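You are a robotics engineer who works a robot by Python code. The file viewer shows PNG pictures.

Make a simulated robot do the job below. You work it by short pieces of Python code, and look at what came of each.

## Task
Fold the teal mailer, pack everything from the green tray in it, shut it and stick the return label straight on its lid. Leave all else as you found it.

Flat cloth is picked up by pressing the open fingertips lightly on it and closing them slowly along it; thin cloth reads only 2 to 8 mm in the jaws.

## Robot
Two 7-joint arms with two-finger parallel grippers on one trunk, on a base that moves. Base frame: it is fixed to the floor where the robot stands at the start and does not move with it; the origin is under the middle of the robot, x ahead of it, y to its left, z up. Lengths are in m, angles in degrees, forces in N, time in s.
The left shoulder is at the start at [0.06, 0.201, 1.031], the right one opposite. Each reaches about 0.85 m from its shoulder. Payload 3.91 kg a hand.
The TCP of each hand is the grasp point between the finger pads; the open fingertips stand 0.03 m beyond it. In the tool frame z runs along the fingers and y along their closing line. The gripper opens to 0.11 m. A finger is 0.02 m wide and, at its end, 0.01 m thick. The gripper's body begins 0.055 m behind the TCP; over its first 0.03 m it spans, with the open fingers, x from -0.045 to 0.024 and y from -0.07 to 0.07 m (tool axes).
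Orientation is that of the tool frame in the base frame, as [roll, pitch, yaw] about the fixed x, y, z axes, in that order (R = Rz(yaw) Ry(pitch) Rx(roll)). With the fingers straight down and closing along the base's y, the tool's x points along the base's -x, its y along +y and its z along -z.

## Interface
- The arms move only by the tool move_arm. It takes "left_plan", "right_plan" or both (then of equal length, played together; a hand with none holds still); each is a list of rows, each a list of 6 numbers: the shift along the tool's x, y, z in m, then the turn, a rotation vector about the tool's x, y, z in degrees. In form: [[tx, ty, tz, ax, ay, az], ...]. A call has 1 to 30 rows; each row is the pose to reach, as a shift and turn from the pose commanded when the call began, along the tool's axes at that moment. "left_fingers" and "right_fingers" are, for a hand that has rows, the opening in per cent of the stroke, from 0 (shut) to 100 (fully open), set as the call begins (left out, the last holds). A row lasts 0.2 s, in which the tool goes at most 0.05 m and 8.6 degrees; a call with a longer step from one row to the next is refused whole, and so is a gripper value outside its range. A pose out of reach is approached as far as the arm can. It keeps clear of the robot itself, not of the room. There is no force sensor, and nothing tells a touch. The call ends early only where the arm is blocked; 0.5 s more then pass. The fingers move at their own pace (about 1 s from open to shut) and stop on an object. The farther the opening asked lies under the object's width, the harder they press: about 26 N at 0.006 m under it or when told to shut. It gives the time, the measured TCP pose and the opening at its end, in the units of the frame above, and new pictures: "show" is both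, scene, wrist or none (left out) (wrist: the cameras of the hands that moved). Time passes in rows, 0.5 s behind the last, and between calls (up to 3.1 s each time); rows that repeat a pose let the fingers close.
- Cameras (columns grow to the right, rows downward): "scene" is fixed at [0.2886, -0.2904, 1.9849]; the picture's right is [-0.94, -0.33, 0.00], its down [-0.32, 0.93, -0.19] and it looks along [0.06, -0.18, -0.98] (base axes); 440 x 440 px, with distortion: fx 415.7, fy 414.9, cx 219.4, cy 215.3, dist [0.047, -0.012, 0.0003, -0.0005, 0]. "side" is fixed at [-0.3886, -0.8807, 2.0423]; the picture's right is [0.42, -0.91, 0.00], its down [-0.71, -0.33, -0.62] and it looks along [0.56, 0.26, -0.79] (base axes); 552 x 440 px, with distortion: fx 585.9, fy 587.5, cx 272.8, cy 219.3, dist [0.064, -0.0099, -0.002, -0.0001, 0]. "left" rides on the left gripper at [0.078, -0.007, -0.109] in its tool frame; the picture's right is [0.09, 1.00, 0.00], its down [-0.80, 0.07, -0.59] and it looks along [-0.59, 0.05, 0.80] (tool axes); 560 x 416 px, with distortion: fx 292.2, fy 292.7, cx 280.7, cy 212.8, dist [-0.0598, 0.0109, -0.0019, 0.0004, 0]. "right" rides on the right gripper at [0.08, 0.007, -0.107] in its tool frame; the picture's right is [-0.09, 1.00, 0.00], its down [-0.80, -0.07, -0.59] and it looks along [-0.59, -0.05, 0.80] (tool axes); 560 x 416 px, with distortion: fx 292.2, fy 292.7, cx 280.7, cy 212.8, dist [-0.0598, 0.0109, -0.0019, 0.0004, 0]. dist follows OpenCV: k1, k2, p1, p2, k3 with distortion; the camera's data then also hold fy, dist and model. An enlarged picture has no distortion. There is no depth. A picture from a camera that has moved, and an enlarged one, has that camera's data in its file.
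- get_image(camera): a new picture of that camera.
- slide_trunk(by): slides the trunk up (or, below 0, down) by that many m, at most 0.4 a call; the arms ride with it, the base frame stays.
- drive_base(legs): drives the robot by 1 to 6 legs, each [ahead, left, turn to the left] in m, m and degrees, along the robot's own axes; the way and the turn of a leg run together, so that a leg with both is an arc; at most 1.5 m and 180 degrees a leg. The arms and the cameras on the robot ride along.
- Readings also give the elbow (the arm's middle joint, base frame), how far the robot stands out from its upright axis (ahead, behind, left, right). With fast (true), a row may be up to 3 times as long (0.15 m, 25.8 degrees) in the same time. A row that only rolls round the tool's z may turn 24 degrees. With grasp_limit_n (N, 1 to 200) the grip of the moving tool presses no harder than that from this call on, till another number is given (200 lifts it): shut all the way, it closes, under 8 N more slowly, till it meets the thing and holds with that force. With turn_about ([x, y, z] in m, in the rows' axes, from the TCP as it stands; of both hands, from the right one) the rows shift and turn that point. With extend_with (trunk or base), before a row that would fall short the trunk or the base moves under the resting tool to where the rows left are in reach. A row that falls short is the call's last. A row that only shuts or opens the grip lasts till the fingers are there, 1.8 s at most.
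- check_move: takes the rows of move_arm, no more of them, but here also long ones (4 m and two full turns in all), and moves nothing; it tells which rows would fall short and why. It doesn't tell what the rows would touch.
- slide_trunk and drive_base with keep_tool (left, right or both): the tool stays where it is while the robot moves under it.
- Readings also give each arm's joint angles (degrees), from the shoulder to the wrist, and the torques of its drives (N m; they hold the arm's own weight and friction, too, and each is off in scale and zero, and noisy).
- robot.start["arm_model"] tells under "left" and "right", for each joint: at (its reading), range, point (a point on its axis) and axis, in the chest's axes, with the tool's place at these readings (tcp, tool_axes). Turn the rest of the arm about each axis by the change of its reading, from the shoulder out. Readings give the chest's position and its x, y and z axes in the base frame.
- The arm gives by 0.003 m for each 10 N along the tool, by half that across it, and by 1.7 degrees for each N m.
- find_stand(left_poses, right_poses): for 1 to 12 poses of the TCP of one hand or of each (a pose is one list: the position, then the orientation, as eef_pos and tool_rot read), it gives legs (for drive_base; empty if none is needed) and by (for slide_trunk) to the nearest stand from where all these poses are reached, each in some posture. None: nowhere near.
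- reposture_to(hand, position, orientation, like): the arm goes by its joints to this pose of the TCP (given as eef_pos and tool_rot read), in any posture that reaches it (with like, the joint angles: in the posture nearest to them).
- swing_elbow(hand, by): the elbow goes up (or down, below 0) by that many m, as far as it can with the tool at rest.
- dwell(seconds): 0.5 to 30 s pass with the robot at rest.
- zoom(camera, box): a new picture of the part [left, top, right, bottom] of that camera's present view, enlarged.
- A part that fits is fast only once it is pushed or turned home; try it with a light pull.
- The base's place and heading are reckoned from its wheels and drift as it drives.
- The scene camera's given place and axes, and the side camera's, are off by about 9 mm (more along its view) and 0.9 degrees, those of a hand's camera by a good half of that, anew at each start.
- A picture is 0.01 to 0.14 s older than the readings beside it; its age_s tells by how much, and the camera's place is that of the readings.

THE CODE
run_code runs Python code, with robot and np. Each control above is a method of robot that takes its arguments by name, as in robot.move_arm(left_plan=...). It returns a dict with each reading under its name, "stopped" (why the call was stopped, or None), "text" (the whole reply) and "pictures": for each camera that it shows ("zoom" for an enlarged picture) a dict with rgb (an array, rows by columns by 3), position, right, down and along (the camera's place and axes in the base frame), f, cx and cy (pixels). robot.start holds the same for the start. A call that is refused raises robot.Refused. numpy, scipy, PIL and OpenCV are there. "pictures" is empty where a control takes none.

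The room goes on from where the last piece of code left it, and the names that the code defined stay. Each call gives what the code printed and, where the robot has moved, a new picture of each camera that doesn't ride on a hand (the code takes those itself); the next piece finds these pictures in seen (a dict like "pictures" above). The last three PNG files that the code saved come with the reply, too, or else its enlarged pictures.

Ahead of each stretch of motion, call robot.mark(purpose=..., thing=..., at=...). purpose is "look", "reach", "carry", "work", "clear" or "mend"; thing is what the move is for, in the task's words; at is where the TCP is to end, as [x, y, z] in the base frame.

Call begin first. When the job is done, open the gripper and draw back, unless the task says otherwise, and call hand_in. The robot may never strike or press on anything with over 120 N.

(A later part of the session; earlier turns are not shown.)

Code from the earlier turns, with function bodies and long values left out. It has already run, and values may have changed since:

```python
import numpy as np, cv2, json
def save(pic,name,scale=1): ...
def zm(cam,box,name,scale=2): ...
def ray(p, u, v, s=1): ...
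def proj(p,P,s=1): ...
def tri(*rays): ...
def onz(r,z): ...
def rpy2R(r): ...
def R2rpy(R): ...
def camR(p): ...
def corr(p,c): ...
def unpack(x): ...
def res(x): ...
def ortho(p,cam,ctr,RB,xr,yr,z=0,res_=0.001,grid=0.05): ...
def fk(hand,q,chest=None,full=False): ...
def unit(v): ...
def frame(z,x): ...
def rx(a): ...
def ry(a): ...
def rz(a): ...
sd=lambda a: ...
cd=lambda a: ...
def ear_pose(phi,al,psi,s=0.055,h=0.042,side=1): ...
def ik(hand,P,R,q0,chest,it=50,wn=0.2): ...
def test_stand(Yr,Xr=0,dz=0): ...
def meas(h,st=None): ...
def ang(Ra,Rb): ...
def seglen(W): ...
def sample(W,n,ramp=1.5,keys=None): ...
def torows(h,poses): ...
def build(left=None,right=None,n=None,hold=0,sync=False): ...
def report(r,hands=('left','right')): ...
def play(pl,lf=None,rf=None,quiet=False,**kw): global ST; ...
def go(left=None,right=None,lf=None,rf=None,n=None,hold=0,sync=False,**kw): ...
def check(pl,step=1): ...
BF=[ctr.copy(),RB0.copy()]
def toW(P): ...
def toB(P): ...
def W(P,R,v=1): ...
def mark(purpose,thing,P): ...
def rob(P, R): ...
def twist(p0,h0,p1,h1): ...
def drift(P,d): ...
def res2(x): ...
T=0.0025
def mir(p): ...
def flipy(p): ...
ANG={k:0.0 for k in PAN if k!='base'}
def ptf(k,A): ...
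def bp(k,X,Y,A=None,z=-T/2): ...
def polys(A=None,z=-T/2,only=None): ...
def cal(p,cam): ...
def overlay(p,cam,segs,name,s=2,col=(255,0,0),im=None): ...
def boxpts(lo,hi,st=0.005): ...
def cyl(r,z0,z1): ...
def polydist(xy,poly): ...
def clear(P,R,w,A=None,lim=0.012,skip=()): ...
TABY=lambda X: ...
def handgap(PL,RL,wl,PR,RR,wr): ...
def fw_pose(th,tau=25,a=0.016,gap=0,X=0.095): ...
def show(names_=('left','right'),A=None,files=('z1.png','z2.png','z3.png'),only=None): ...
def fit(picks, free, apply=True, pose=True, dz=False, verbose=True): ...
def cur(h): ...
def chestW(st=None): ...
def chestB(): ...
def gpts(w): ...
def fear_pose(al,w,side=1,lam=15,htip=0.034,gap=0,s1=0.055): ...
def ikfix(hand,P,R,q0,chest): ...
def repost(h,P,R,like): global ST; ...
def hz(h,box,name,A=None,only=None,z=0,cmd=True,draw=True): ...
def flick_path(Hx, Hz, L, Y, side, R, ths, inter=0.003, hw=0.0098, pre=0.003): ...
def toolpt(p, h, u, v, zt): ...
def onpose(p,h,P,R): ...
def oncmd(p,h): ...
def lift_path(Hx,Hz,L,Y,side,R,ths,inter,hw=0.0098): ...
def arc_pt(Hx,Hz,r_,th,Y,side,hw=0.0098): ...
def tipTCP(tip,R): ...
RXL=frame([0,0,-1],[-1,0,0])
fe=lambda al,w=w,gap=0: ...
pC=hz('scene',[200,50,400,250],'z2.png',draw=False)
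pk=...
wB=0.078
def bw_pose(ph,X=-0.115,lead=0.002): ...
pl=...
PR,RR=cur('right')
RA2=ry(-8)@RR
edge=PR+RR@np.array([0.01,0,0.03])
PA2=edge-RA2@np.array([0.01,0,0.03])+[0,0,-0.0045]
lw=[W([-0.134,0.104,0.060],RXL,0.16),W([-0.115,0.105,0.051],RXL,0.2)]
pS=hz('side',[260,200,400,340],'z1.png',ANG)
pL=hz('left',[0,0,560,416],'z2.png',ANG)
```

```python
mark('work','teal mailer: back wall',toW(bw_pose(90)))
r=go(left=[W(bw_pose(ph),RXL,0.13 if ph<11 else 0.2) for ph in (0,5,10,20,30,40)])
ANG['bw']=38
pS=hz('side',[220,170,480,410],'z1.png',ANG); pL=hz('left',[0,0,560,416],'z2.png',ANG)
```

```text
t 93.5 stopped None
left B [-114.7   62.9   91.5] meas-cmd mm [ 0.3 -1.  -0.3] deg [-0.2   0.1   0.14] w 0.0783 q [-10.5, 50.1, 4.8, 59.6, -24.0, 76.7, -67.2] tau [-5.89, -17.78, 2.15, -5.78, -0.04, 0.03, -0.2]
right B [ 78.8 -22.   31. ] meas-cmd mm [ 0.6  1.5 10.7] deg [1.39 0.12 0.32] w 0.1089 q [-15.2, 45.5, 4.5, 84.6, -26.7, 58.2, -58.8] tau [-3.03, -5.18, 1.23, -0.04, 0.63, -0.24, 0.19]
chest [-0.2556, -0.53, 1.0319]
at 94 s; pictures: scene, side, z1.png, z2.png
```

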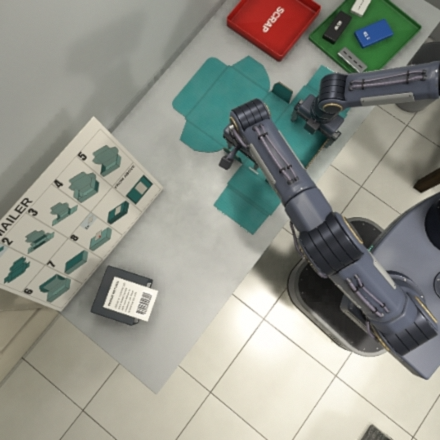

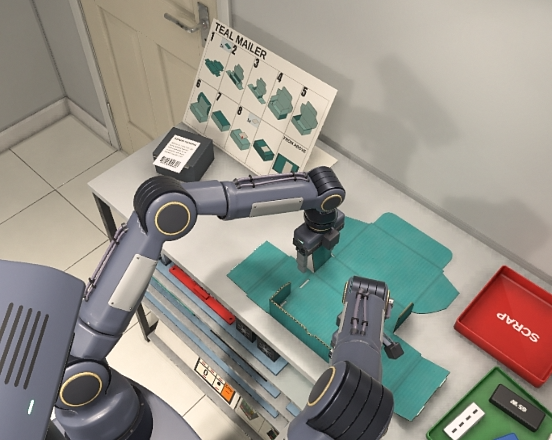

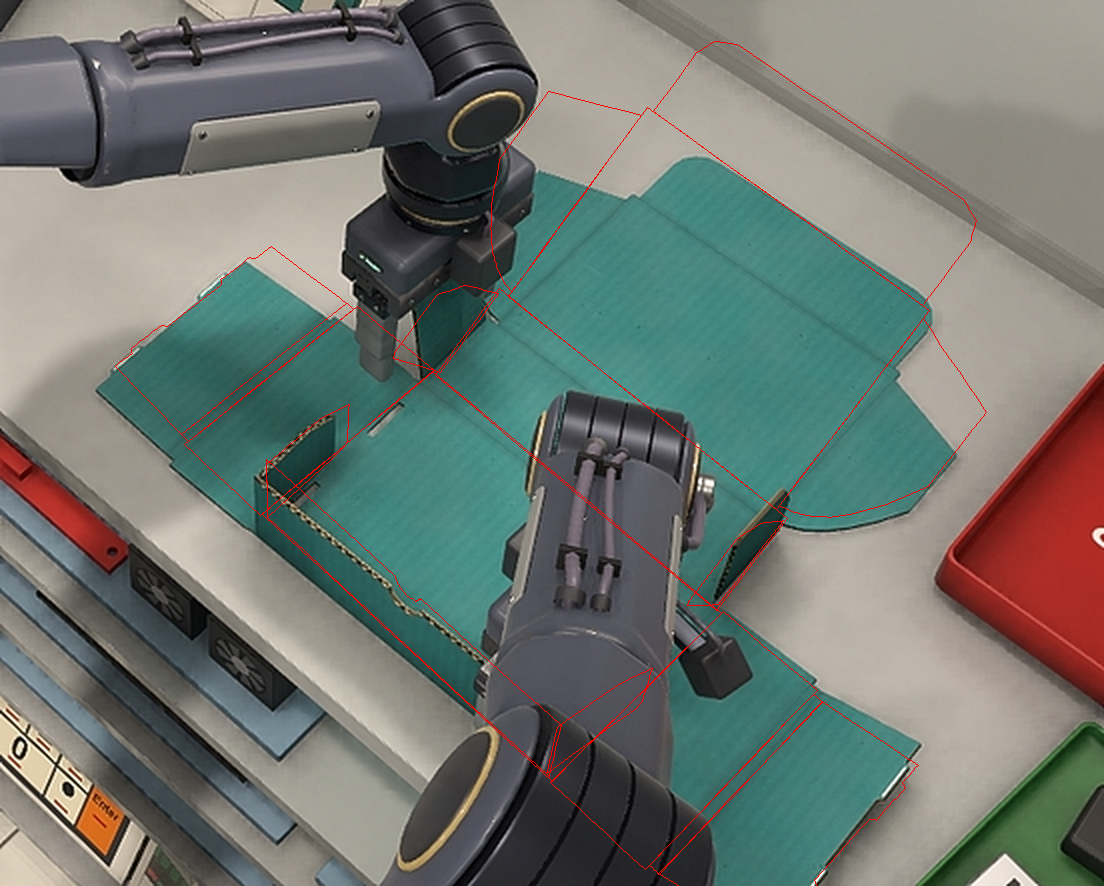

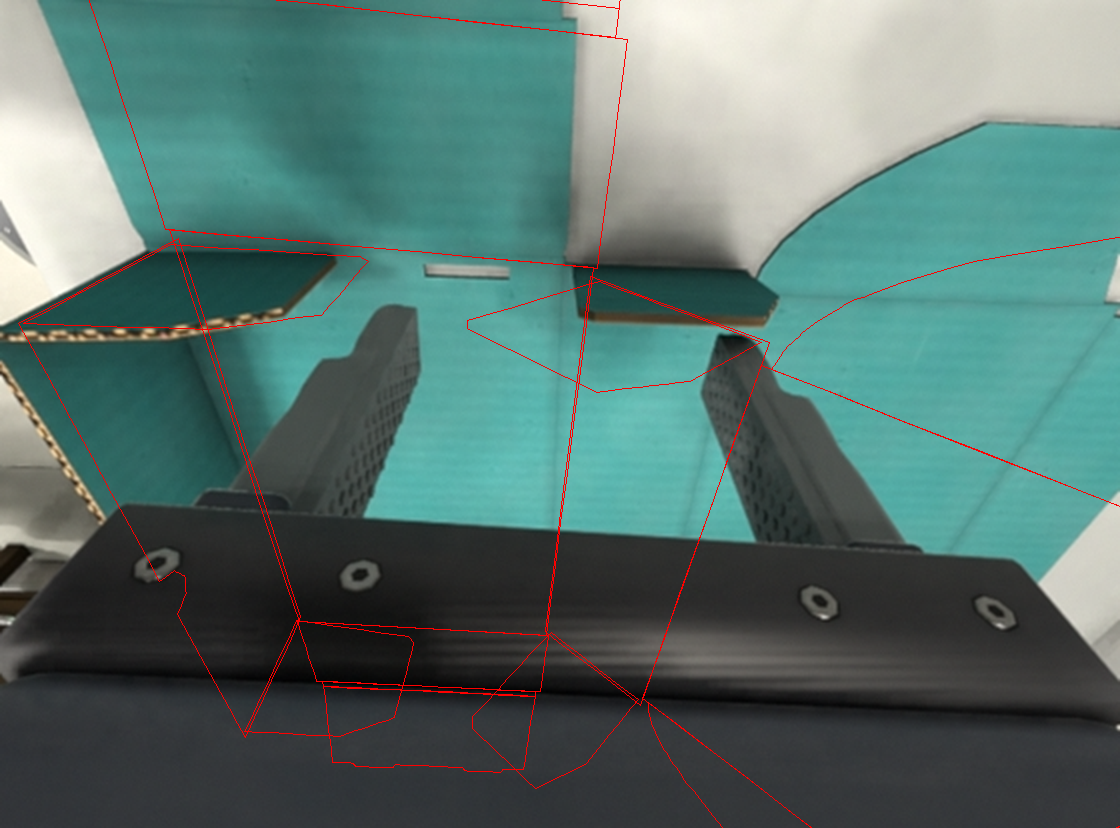

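```python
ANG['bw']=0
pk=[('side',pS,244,261,'iL',-257.4,68.3,0),('side',pS,96,390,'iL',-257.4,-68.3,0),('side',pS,335,317,'oL',-184.5,75.5,0),('side',pS,170,464,'oL',-184.5,-75.5,0),('side',pS,957,455,'dR',164,260,0),('side',pS,911,511,'dR',164,207,0),
('side',pS,920,745,'iR',257.4,68.3,0),('side',pS,259,477,'fw',-113,-142.2,-T/2),('side',pS,333,414,'eFL',-183,-124.5,-T/2),('side',pS,783,491,'eBR',183,124.5,-T/2),
('left',pL,577,18,'oL',-184.5,75.5,0),('left',pL,987,124,'dL',-164,207,0),('left',pL,766,320,'eBL',-183,124.5,-T/2),('left',pL,283,313,'eFL',-183,-124.5,-T/2)]
BF_old=[BF[0].copy(),BF[1].copy()]
s=fit(pk,['eBL','eFL','eBR','fw','iR','bw','lid'],apply=True)
print(cur('left'),cur('right'))
pS=hz('side',[260,200,400,340],'z1.png',ANG); pC=hz('scene',[170,50,370,250],'z2.png',ANG); pR=hz('right',[0,0,560,416],'z3.png',ANG)
```

```text
shift mm [ 0.4 -5.8  0. ] yaw 3.21 {'eBL': np.float64(80.0), 'eFL': np.float64(88.1), 'eBR': np.float64(90.3), 'fw': np.float64(90.1), 'iR': np.float64(24.1), 'bw': np.float64(-0.5), 'lid': np.float64(0.8)} res mm [1.  0.5 0.4 0.9 1.4 0.7 0.1 1.1 1.6 1.  1.1 2.4 0.3 1.5]
(array([-0.1113,  0.0761,  0.0918]), array([[-0.9984,  0.0559,  0.    ],
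       [ 0.0559,  0.9984,  0.    ],
       [ 0.    ,  0.    , -1.    ]])) (array([ 0.0767, -0.022 ,  0.0203]), array([[ 0.999 , -0.0451, -0.0001],
       [-0.0451, -0.999 , -0.0015],
       [-0.    ,  0.0015, -1.    ]]))
at 94 s; pictures: z1.png, z2.png, z3.png
```

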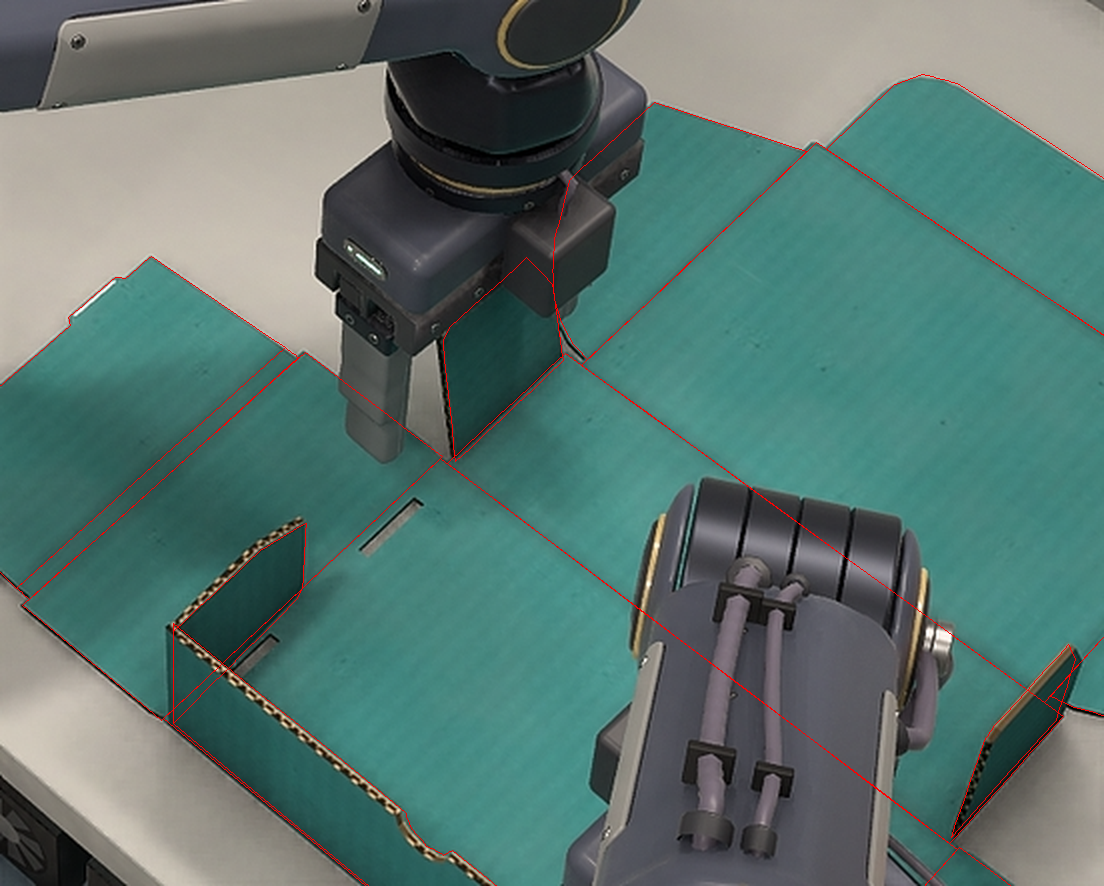

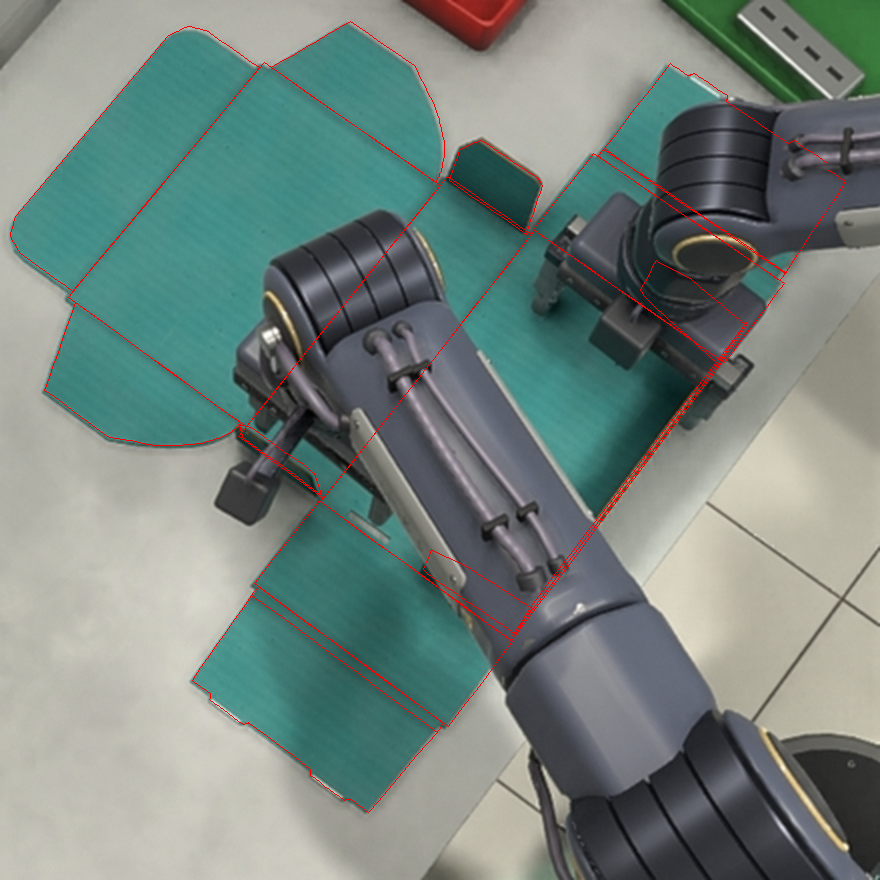

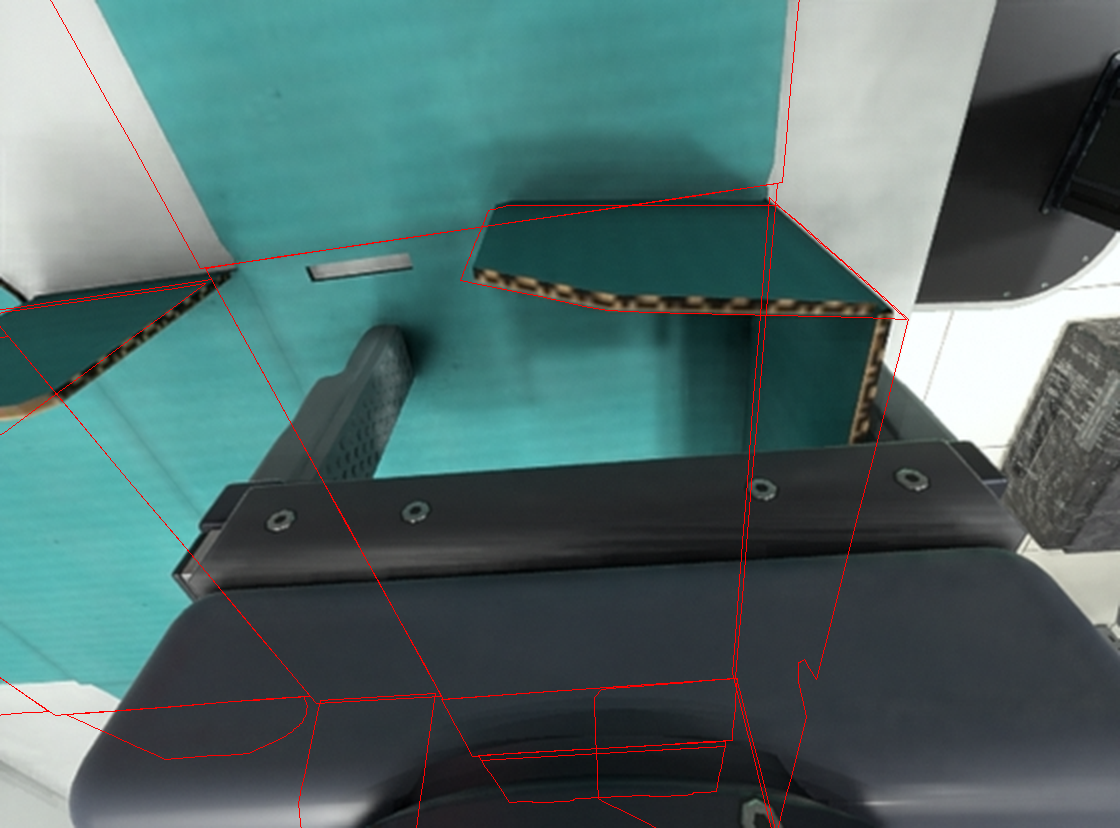

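```python
wB=0.064
def bw_pose(ph):
    ce=sd(80)
    if ph<=63:
        s_=0.049+0.006*min(1,ph/25); off=0
    else:
        s_=0.047; off=0.009
    h=0.0627-(s_-0.045)*0.5; s_*=ce
    r_=np.hypot(h,s_); inter=np.interp(ph,[0,20,40,90],[0,0,0.0025,0.0025]); h*=1-inter/r_; s_*=1-inter/r_
    Y=0.0743+h*cd(ph)-s_*sd(ph); z=-T/2+h*sd(ph)+s_*cd(ph)
    X=np.interp(ph,[0,40,90],[-0.1215,-0.1205,-0.1175])
    return np.array([X,Y-off-wB/2+0.0005,z+0.03])
PR,RR=cur('right')
for ph in (0,10,20,30,40,50,60,63,64,70,80,90):
    P=bw_pose(ph); A=dict(ANG,bw=ph,lid=0)
    print(ph,np.round(P,4),{k:float(v) for k,v in clear(P,RXL,wB,A,0.012).items()})
RA3=rx(-3.2)@RR; PA3=PR+[0,0,-0.0008]
P0,_=cur('left')
lw=[W([-0.1125,0.1085,0.090],RXL,0.3),W([-0.1215,0.1075,0.079],RXL,0.2)]
mark('mend','teal mailer: back wall',lw[-1][0])
r=go(left=lw,right=[W(PA3,RA3,0.2)],lf=100*wB/0.11)
ANG['bw']=0;ANG['lid']=0
pS=hz('side',[260,200,400,340],'z1.png',ANG); pL=hz('left',[0,0,560,416],'z2.png',ANG)
```

```text
0 [-0.1215  0.1035  0.077 ] {('fp', 'eBL'): 0.4, ('fm', 'eBL'): 6.0}
10 [-0.1212  0.0926  0.0889] {('fp', 'eBL'): 0.3, ('fm', 'eBL'): 5.5}
20 [-0.121   0.0795  0.0985] {('fp', 'eBL'): 0.3, ('fm', 'eBL'): 10.0}
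30 [-0.1208  0.0653  0.1033] {('fp', 'eBL'): 0.0}
40 [-0.1205  0.0519  0.1048] {('fp', 'eBL'): 0.0}
50 [-0.1199  0.0385  0.1053] {('fp', 'eBL'): 0.0}
60 [-0.1193  0.0253  0.1034] {('fp', 'eBL'): 0.0}
63 [-0.1191  0.0214  0.1024] {('fp', 'eBL'): 0.0}
64 [-0.1191  0.0197  0.102 ] {('fp', 'eBL'): 0.0}
70 [-0.1187  0.0121  0.1002] {('fp', 'eBL'): 0.0, ('fm', 'eFL'): 8.7}
80 [-0.1181  0.0001  0.0953] {('fp', 'eBL'): 0.0, ('fm', 'eFL'): 3.1}
90 [-0.1175 -0.011   0.0885] {('fp', 'eBL'): 0.0, ('fm', 'eFL'): 0.0}
t 95.2 stopped None
left B [-123.   106.6   79.7] meas-cmd mm [-1.5 -0.9  0.7] deg [-0.4   0.1   0.03] w 0.064 q [-8.9, 56.0, 4.1, 49.7, -23.5, 79.7, -68.1] tau [-6.05, -18.86, 1.91, -5.88, -0.08, -0.08, -0.25]
right B [ 77.  -18.8  31.2] meas-cmd mm [ 0.3  3.2 11.7] deg [ 3.38 -0.21  0.02] w 0.1093 q [-15.2, 46.2, 4.6, 83.0, -26.1, 60.4, -59.0] tau [-1.51, -2.3, 0.49, 0.58, 0.72, 0.19, -0.04]
chest [-0.2559, -0.5299, 1.032]
at 95 s; pictures: scene, side, z1.png, z2.png
```

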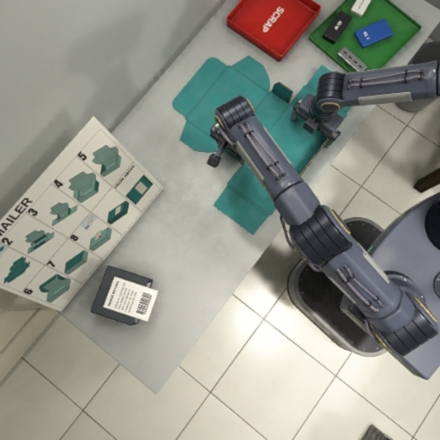

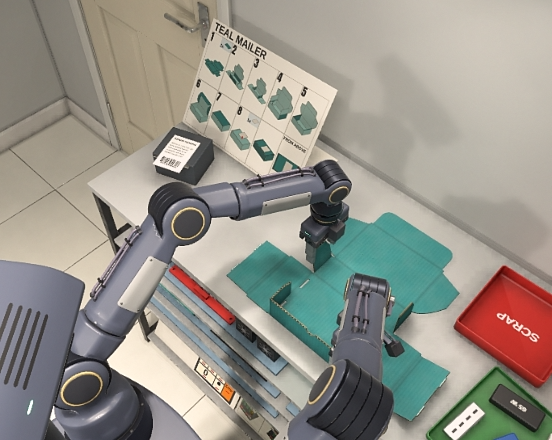

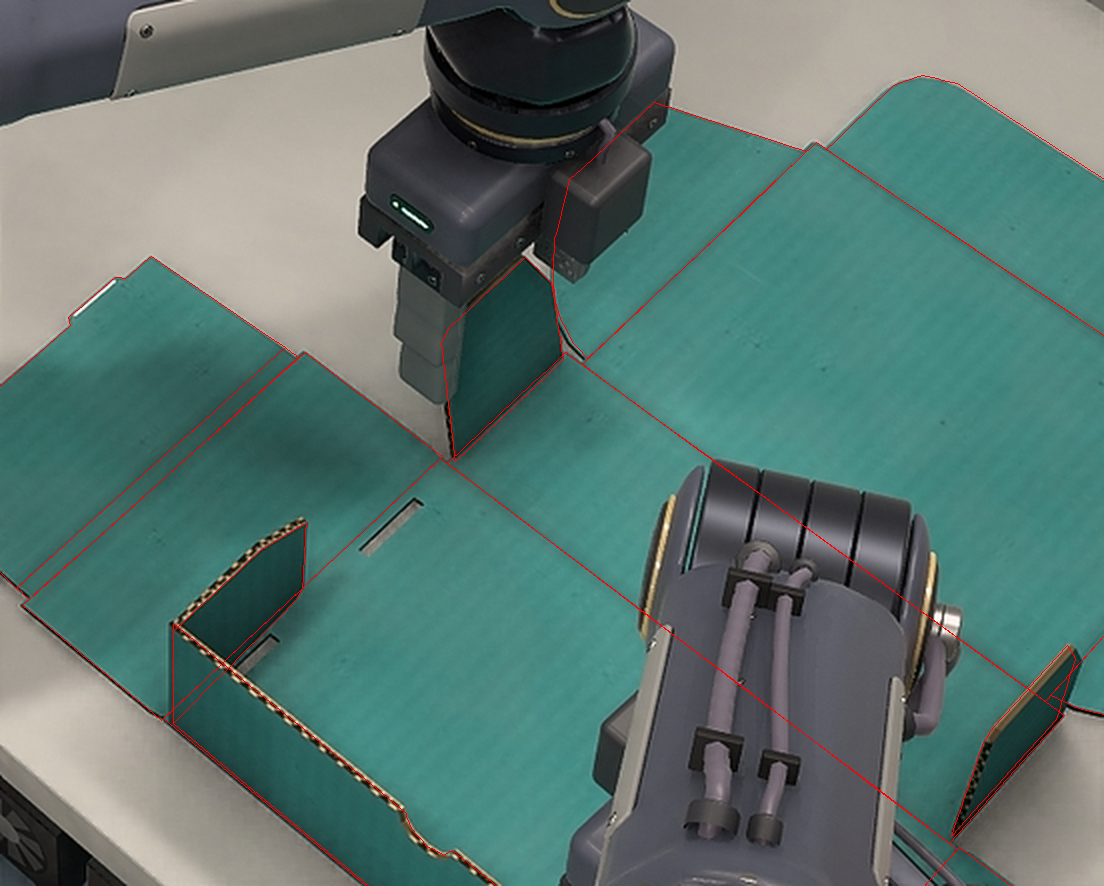

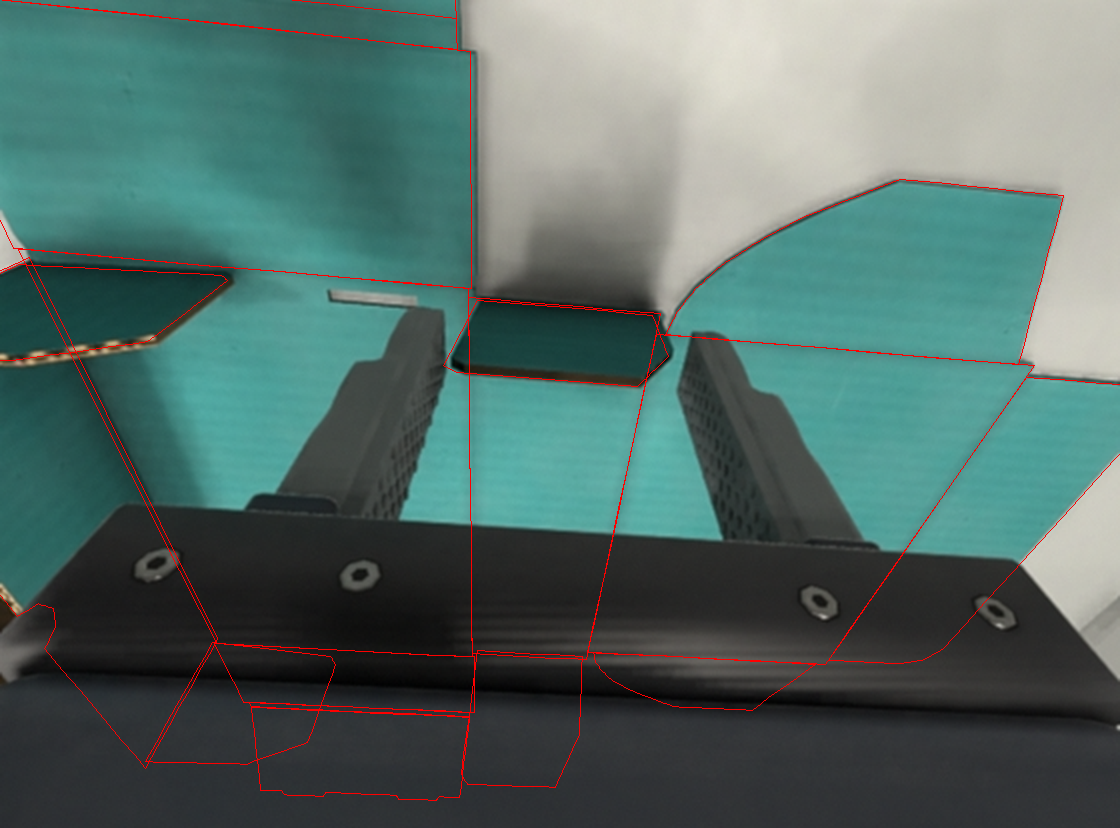

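```python
mark('work','teal mailer: back wall',toW(bw_pose(90)))
r=go(left=[W(bw_pose(ph),RXL,0.12 if ph<11 else 0.17) for ph in (0,5,10,15,20,28)])
ANG['bw']=26
pS=hz('side',[220,170,480,410],'z1.png',ANG); pL=hz('left',[0,0,560,416],'z2.png',ANG)
```

```text
t 97.5 stopped None
left B [-122.2   70.6  107.2] meas-cmd mm [-1.4  2.6  4.5] deg [1.2  0.1  0.33] w 0.0657 q [-10.6, 47.1, 4.2, 61.9, -23.8, 76.1, -64.5] tau [-5.47, -12.85, 2.24, -1.29, 0.82, 1.54, -0.2]
right B [ 77.  -18.7  31.2] meas-cmd mm [ 0.3  3.3 11.7] deg [ 3.28 -0.1   0.02] w 0.1094 q [-15.2, 46.2, 4.6, 82.9, -26.0, 60.4, -59.1] tau [-1.48, -1.9, 0.45, 1.02, 0.72, 0.03, 0.0]
chest [-0.256, -0.5298, 1.032]
at 98 s; pictures: scene, side, z1.png, z2.png
```

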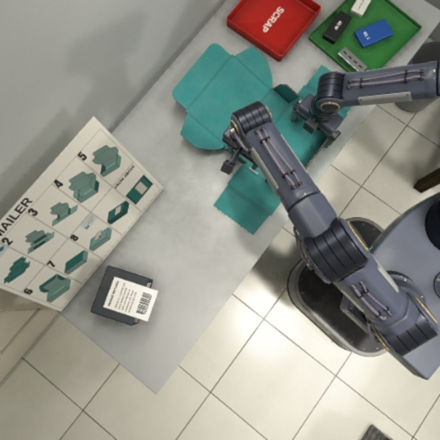

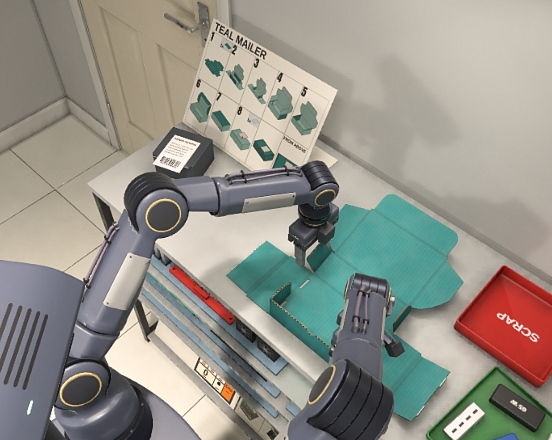

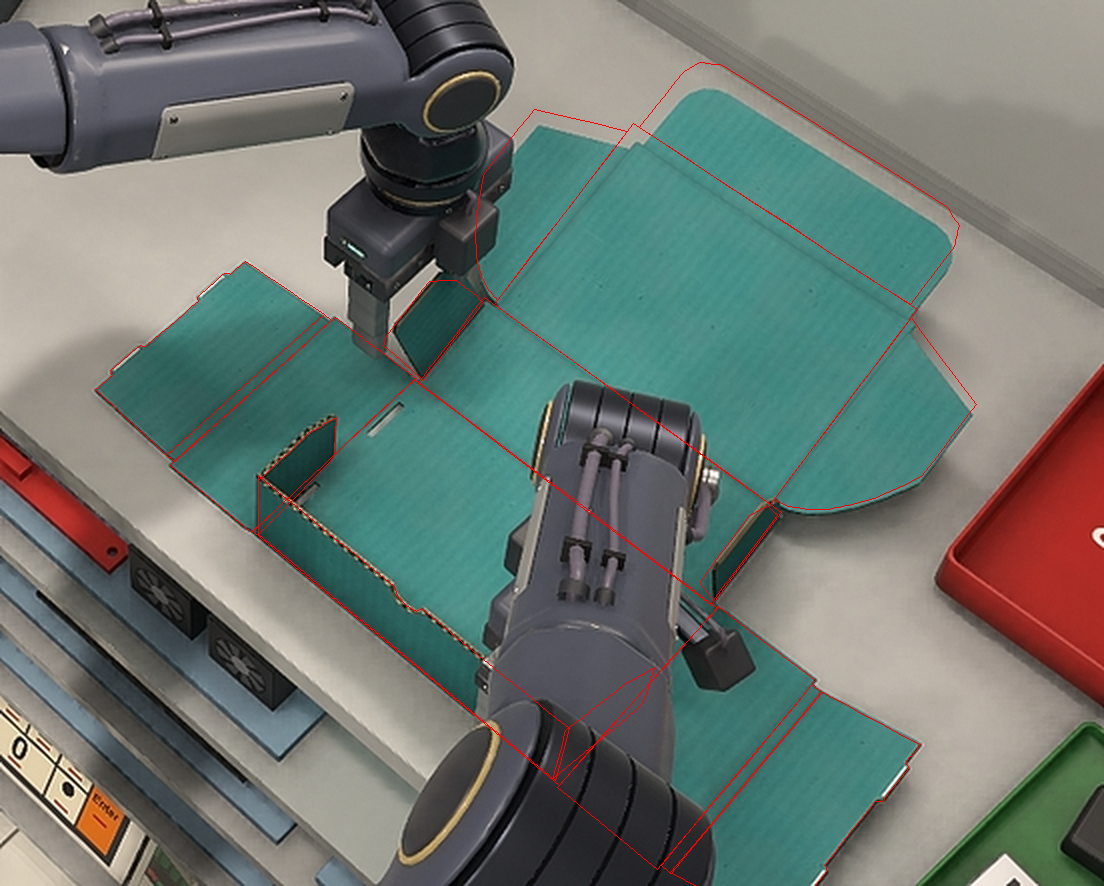

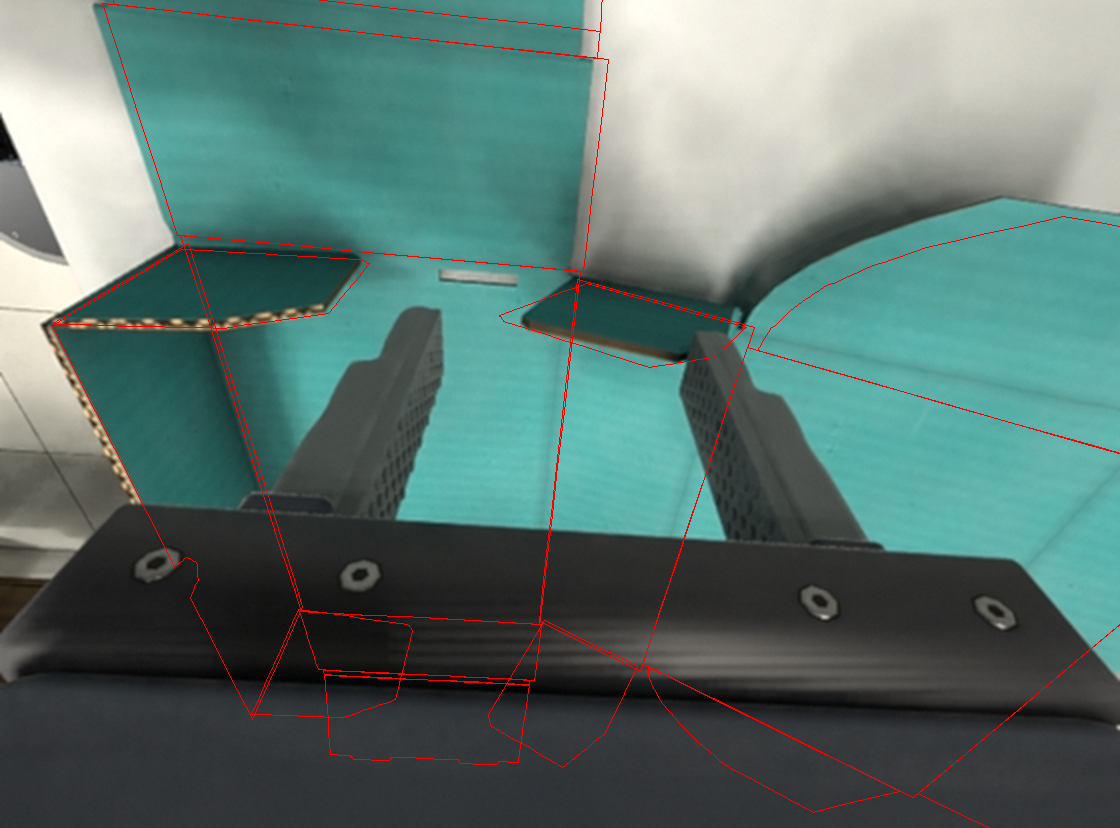

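```python
pk=[('side',pS,245,261,'iL',-257.4,68.3,0),('side',pS,96,390,'iL',-257.4,-68.3,0),('side',pS,335,317,'oL',-184.5,75.5,0),('side',pS,170,464,'oL',-184.5,-75.5,0),('side',pS,972,414,'dR',164,260,0),('side',pS,921,480,'dR',164,207,0),('side',pS,539,126,'dL',-164,260,0),
('side',pS,920,745,'iR',257.4,68.3,0),('side',pS,395,329,'eBL',-181,79,-T/2),('side',pS,778,505,'bw',113,142.5,0),('side',pS,638,143,'tuck',-100,289,0)]
s=fit(pk,['eBL','bw','lid'],apply=False)
pS2=hz('side',[295,225,355,285],'z1.png',draw=False); pL2=hz('left',[240,120,400,240],'z2.png',draw=False); pC=hz('scene',[205,130,275,200],'z3.png',draw=False)
```

```text
shift mm [-1.2  1.2 -0. ] yaw 0.37 {'eBL': np.float64(82.3), 'bw': np.float64(18.4), 'lid': np.float64(-2.5)} res mm [1.2 1.2 1.2 0.4 0.6 0.8 1.4 3.1 1.1 4.4 3.4]
at 98 s; pictures: z1.png, z2.png, z3.png
```

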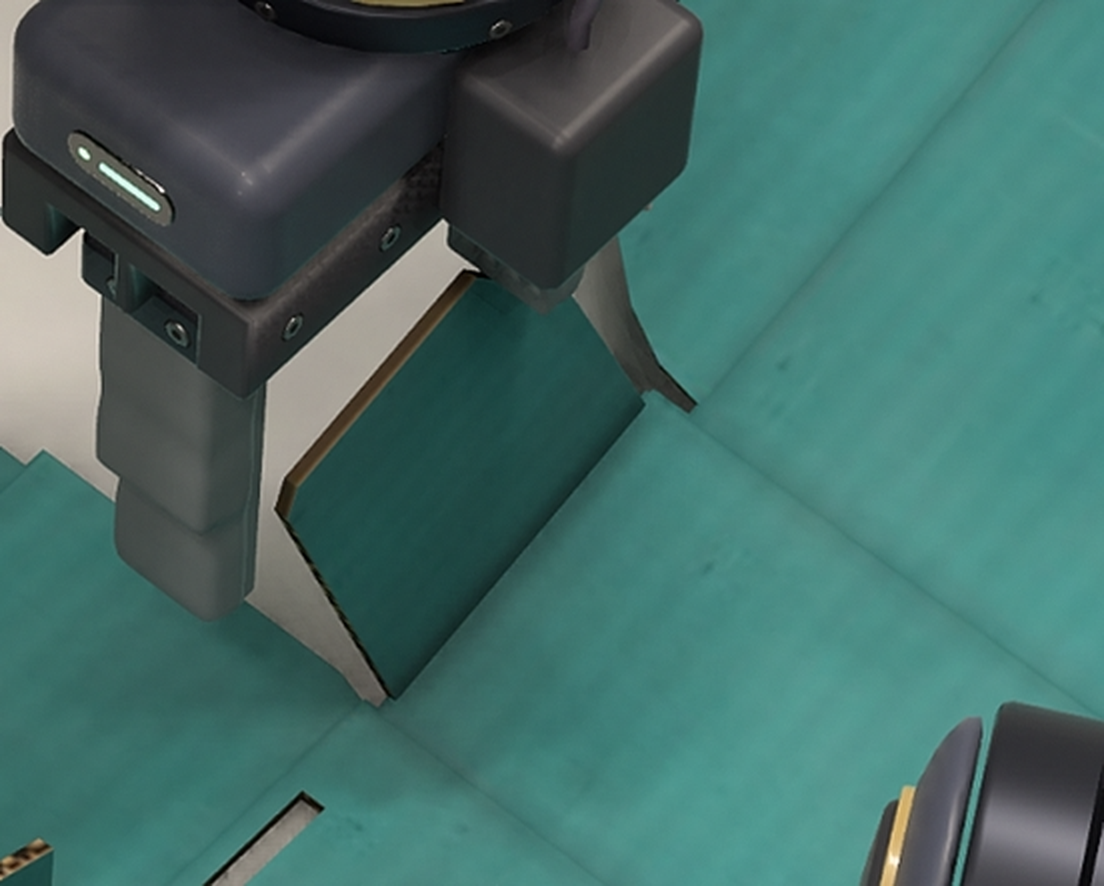

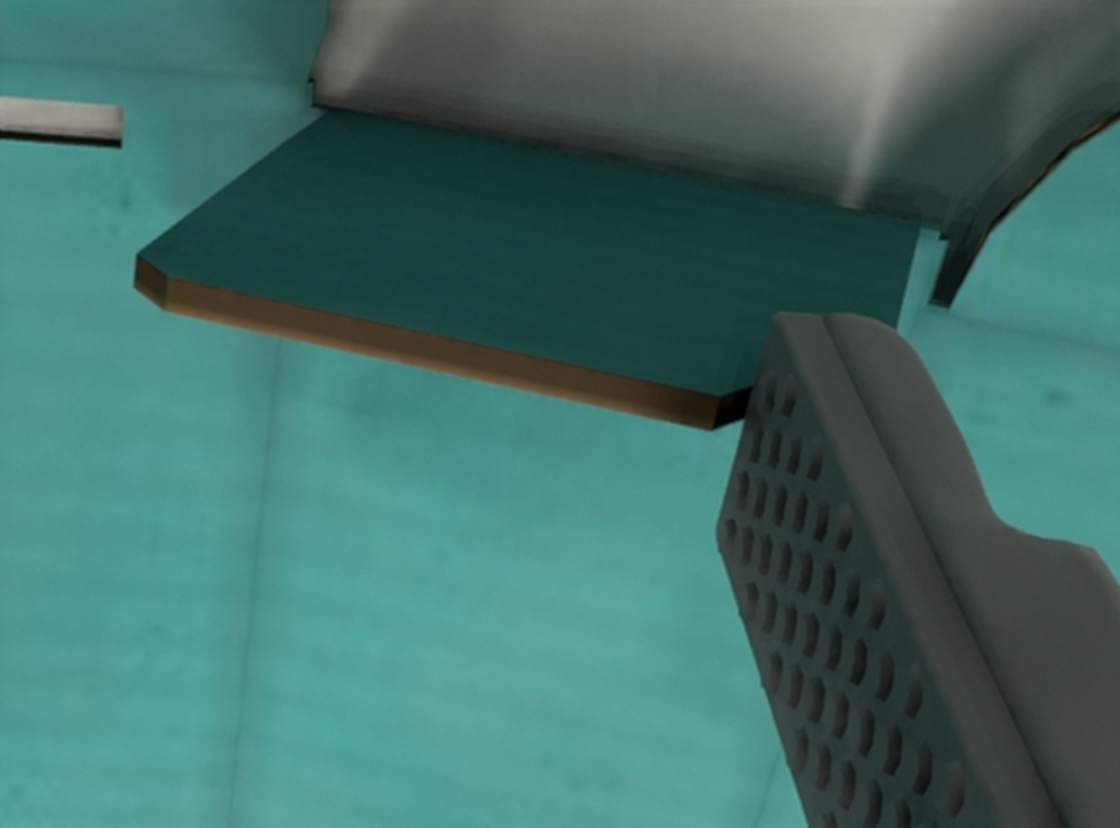

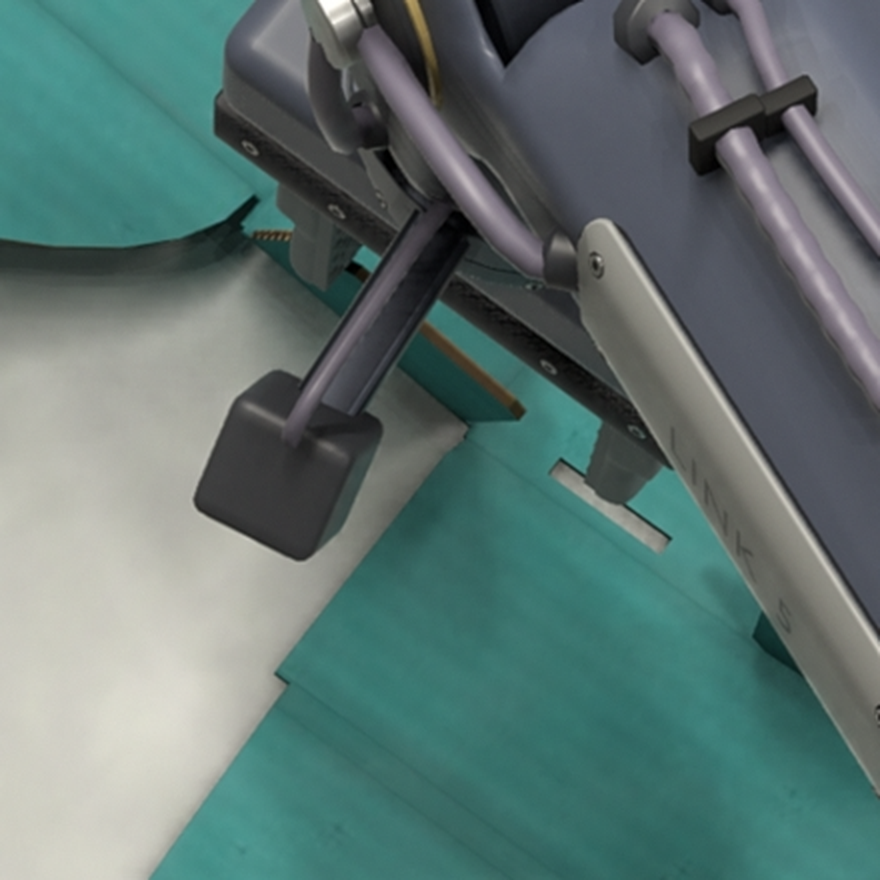

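```python
def bw2(ph):
    P=bw_pose(ph); return P+np.array([np.interp(ph,[28,62],[0,0.002]),0,-np.interp(ph,[28,36,62],[0,0.001,0.0005])])
r=go(left=[W(bw2(ph),RXL,0.17) for ph in (34,40,47,54,62)])
ANG['bw']=54
pS=hz('side',[220,150,480,410],'z1.png',ANG); pL=hz('left',[0,0,560,416],'z2.png',ANG);pS2=hz('side',[280,225,350,295],'z3.png',draw=False)
```

```text
t 99.4 stopped None
left B [-118.1   22.2  110.3] meas-cmd mm [-0.9 -0.5  8.1] deg [1.2  0.1  0.23] w 0.0643 q [-12.2, 39.8, 4.4, 75.1, -23.9, 71.3, -60.2] tau [-2.61, -7.66, 1.18, -1.04, 0.4, 0.17, -0.27]
right B [ 76.9 -18.8  31.2] meas-cmd mm [ 0.2  3.1 11.7] deg [ 3.38 -0.11  0.02] w 0.1094 q [-15.1, 46.4, 4.6, 82.7, -26.0, 60.4, -59.1] tau [-1.85, -1.9, 0.56, 1.42, 0.84, 0.49, 0.04]
chest [-0.2563, -0.5301, 1.0317]
at 99 s; pictures: scene, side, z1.png, z2.png, z3.png
```

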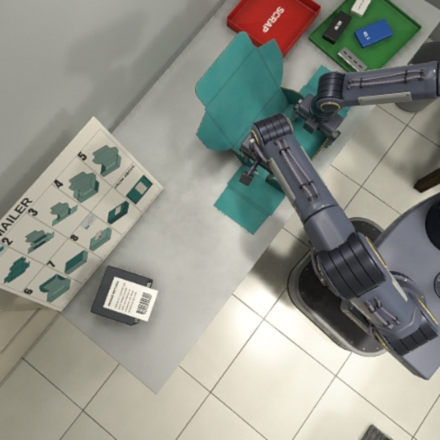

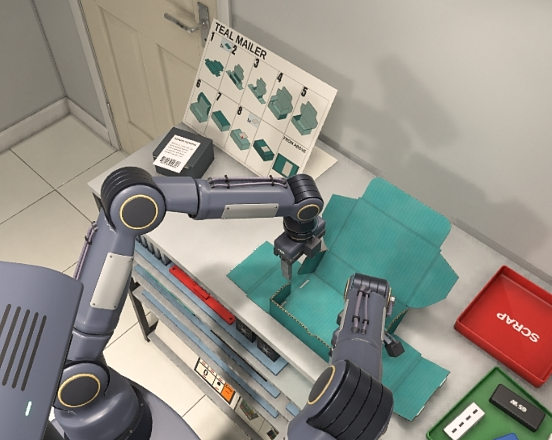

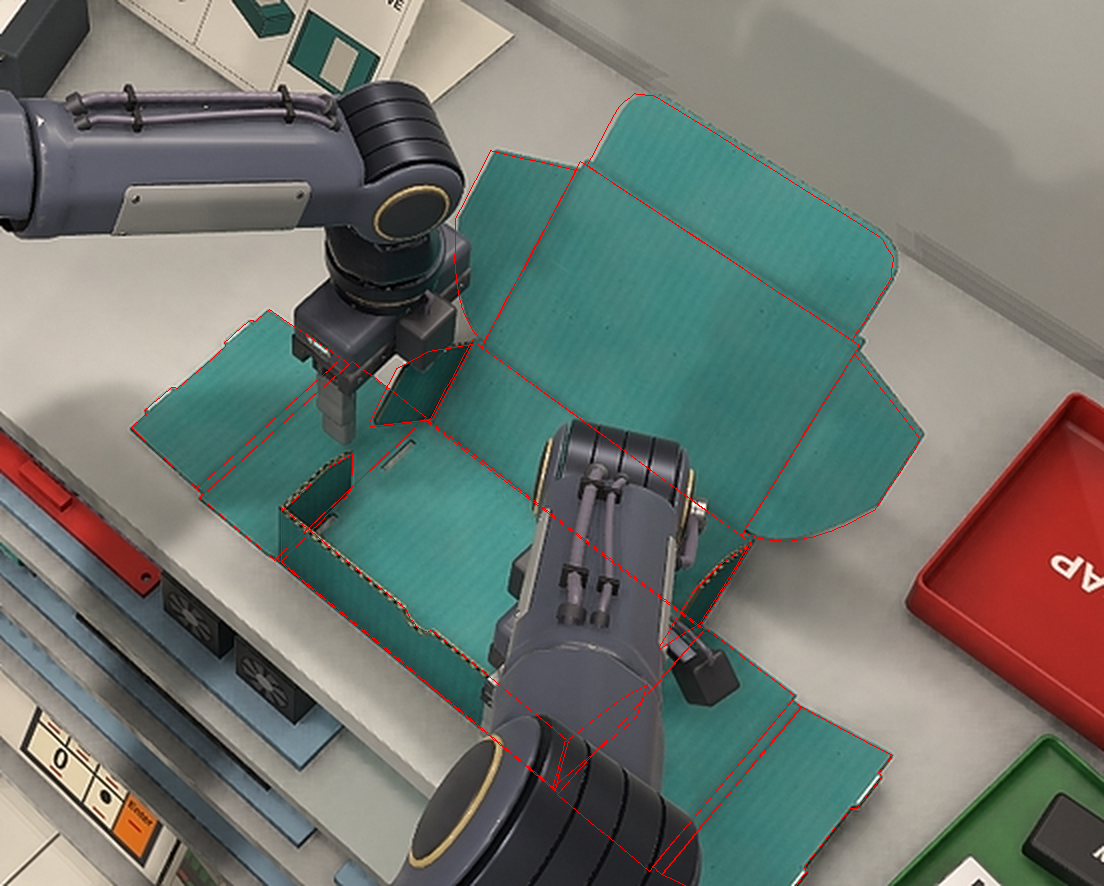

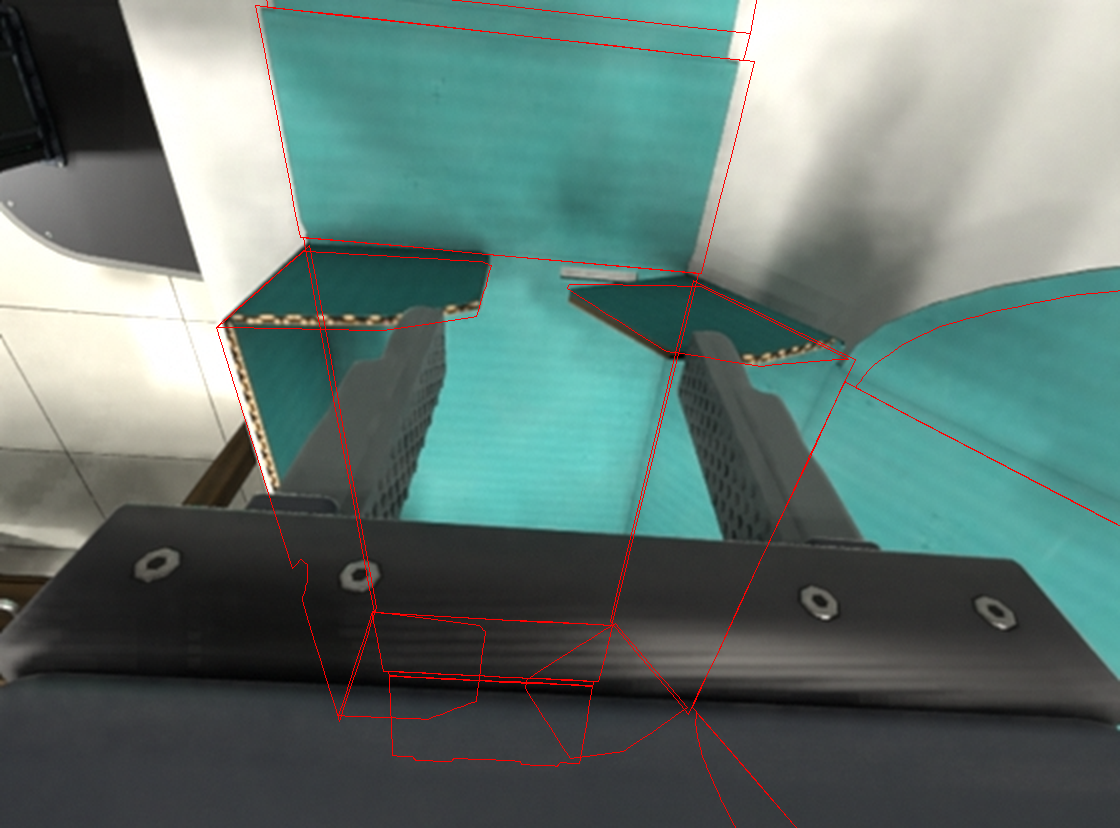

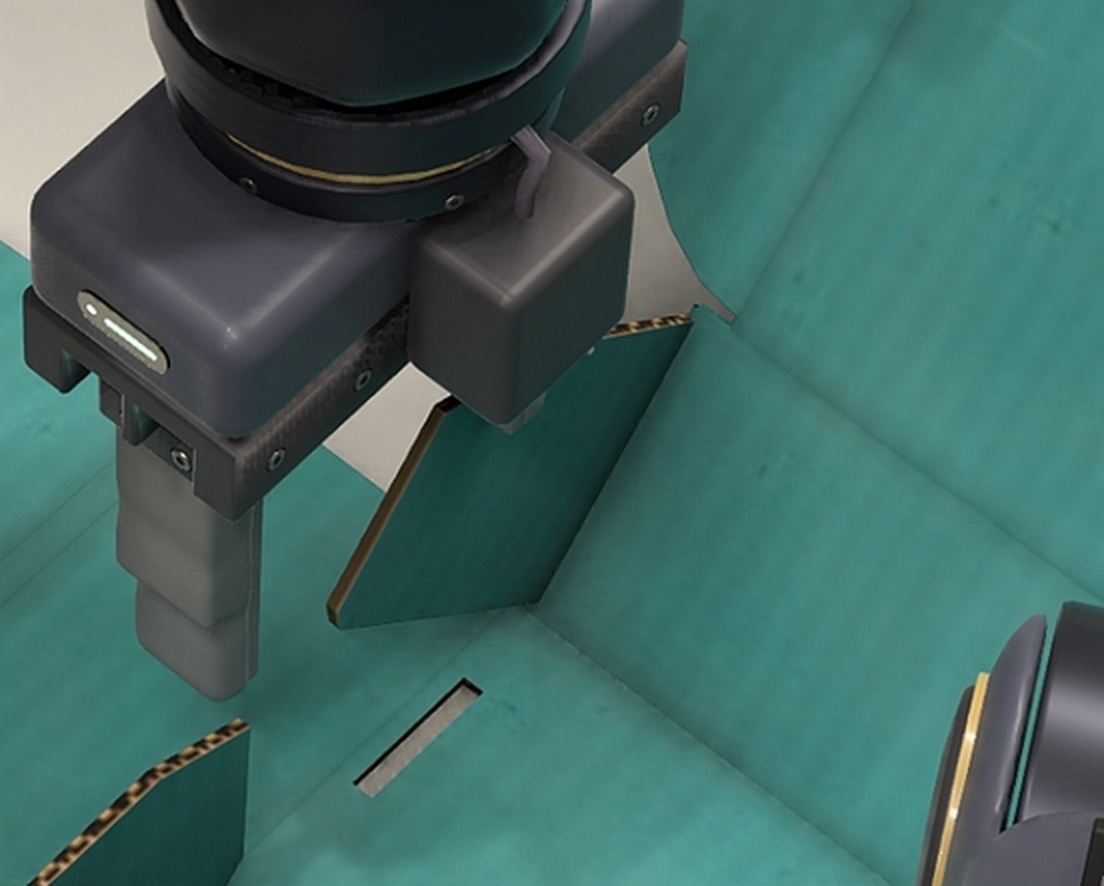

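```python
X_=-0.1170
r=go(left=[W([X_,0.0215,0.1002],RXL)],lf=100*0.046/0.11,n=2,quiet=True); print(r['left_grip_width'],np.round(1000*(toB(meas('left')[0])-cur('left')[0]),1))
r=go(left=[W([X_,0.0200,0.0965],RXL)],lf=100*0.030/0.11,n=2,quiet=True); print(r['left_grip_width'],np.round(1000*(toB(meas('left')[0])-cur('left')[0]),1))
r=go(left=[W([X_,0.0180,0.0925],RXL)],lf=100*0.017/0.11,n=2)
ANG['bw']=74
pS=hz('side',[220,150,480,410],'z1.png',ANG); pL=hz('left',[140,100,420,310],'z2.png',ANG)
```

```text
0.0462 [ 0.  -1.1  7.3]
0.0298 [-0.1 -0.5  7.5]
t 101.6 stopped None
left B [-117.    16.5   98. ] meas-cmd mm [ 0.  -1.5  5.5] deg [0.3  0.2  0.33] w 0.0165 q [-12.1, 40.1, 4.3, 76.9, -23.9, 70.1, -59.6] tau [-3.5, -10.14, 1.28, -3.49, -0.04, -0.38, -0.21]
right B [ 76.9 -18.7  31.2] meas-cmd mm [ 0.2  3.2 11.7] deg [ 3.38 -0.11 -0.08] w 0.1093 q [-15.1, 46.4, 4.6, 82.7, -26.0, 60.4, -59.1] tau [-1.64, -2.5, 0.63, 1.67, 0.81, 0.38, 0.0]
chest [-0.2562, -0.5302, 1.0317]
at 102 s; pictures: scene, side, z1.png, z2.png
```

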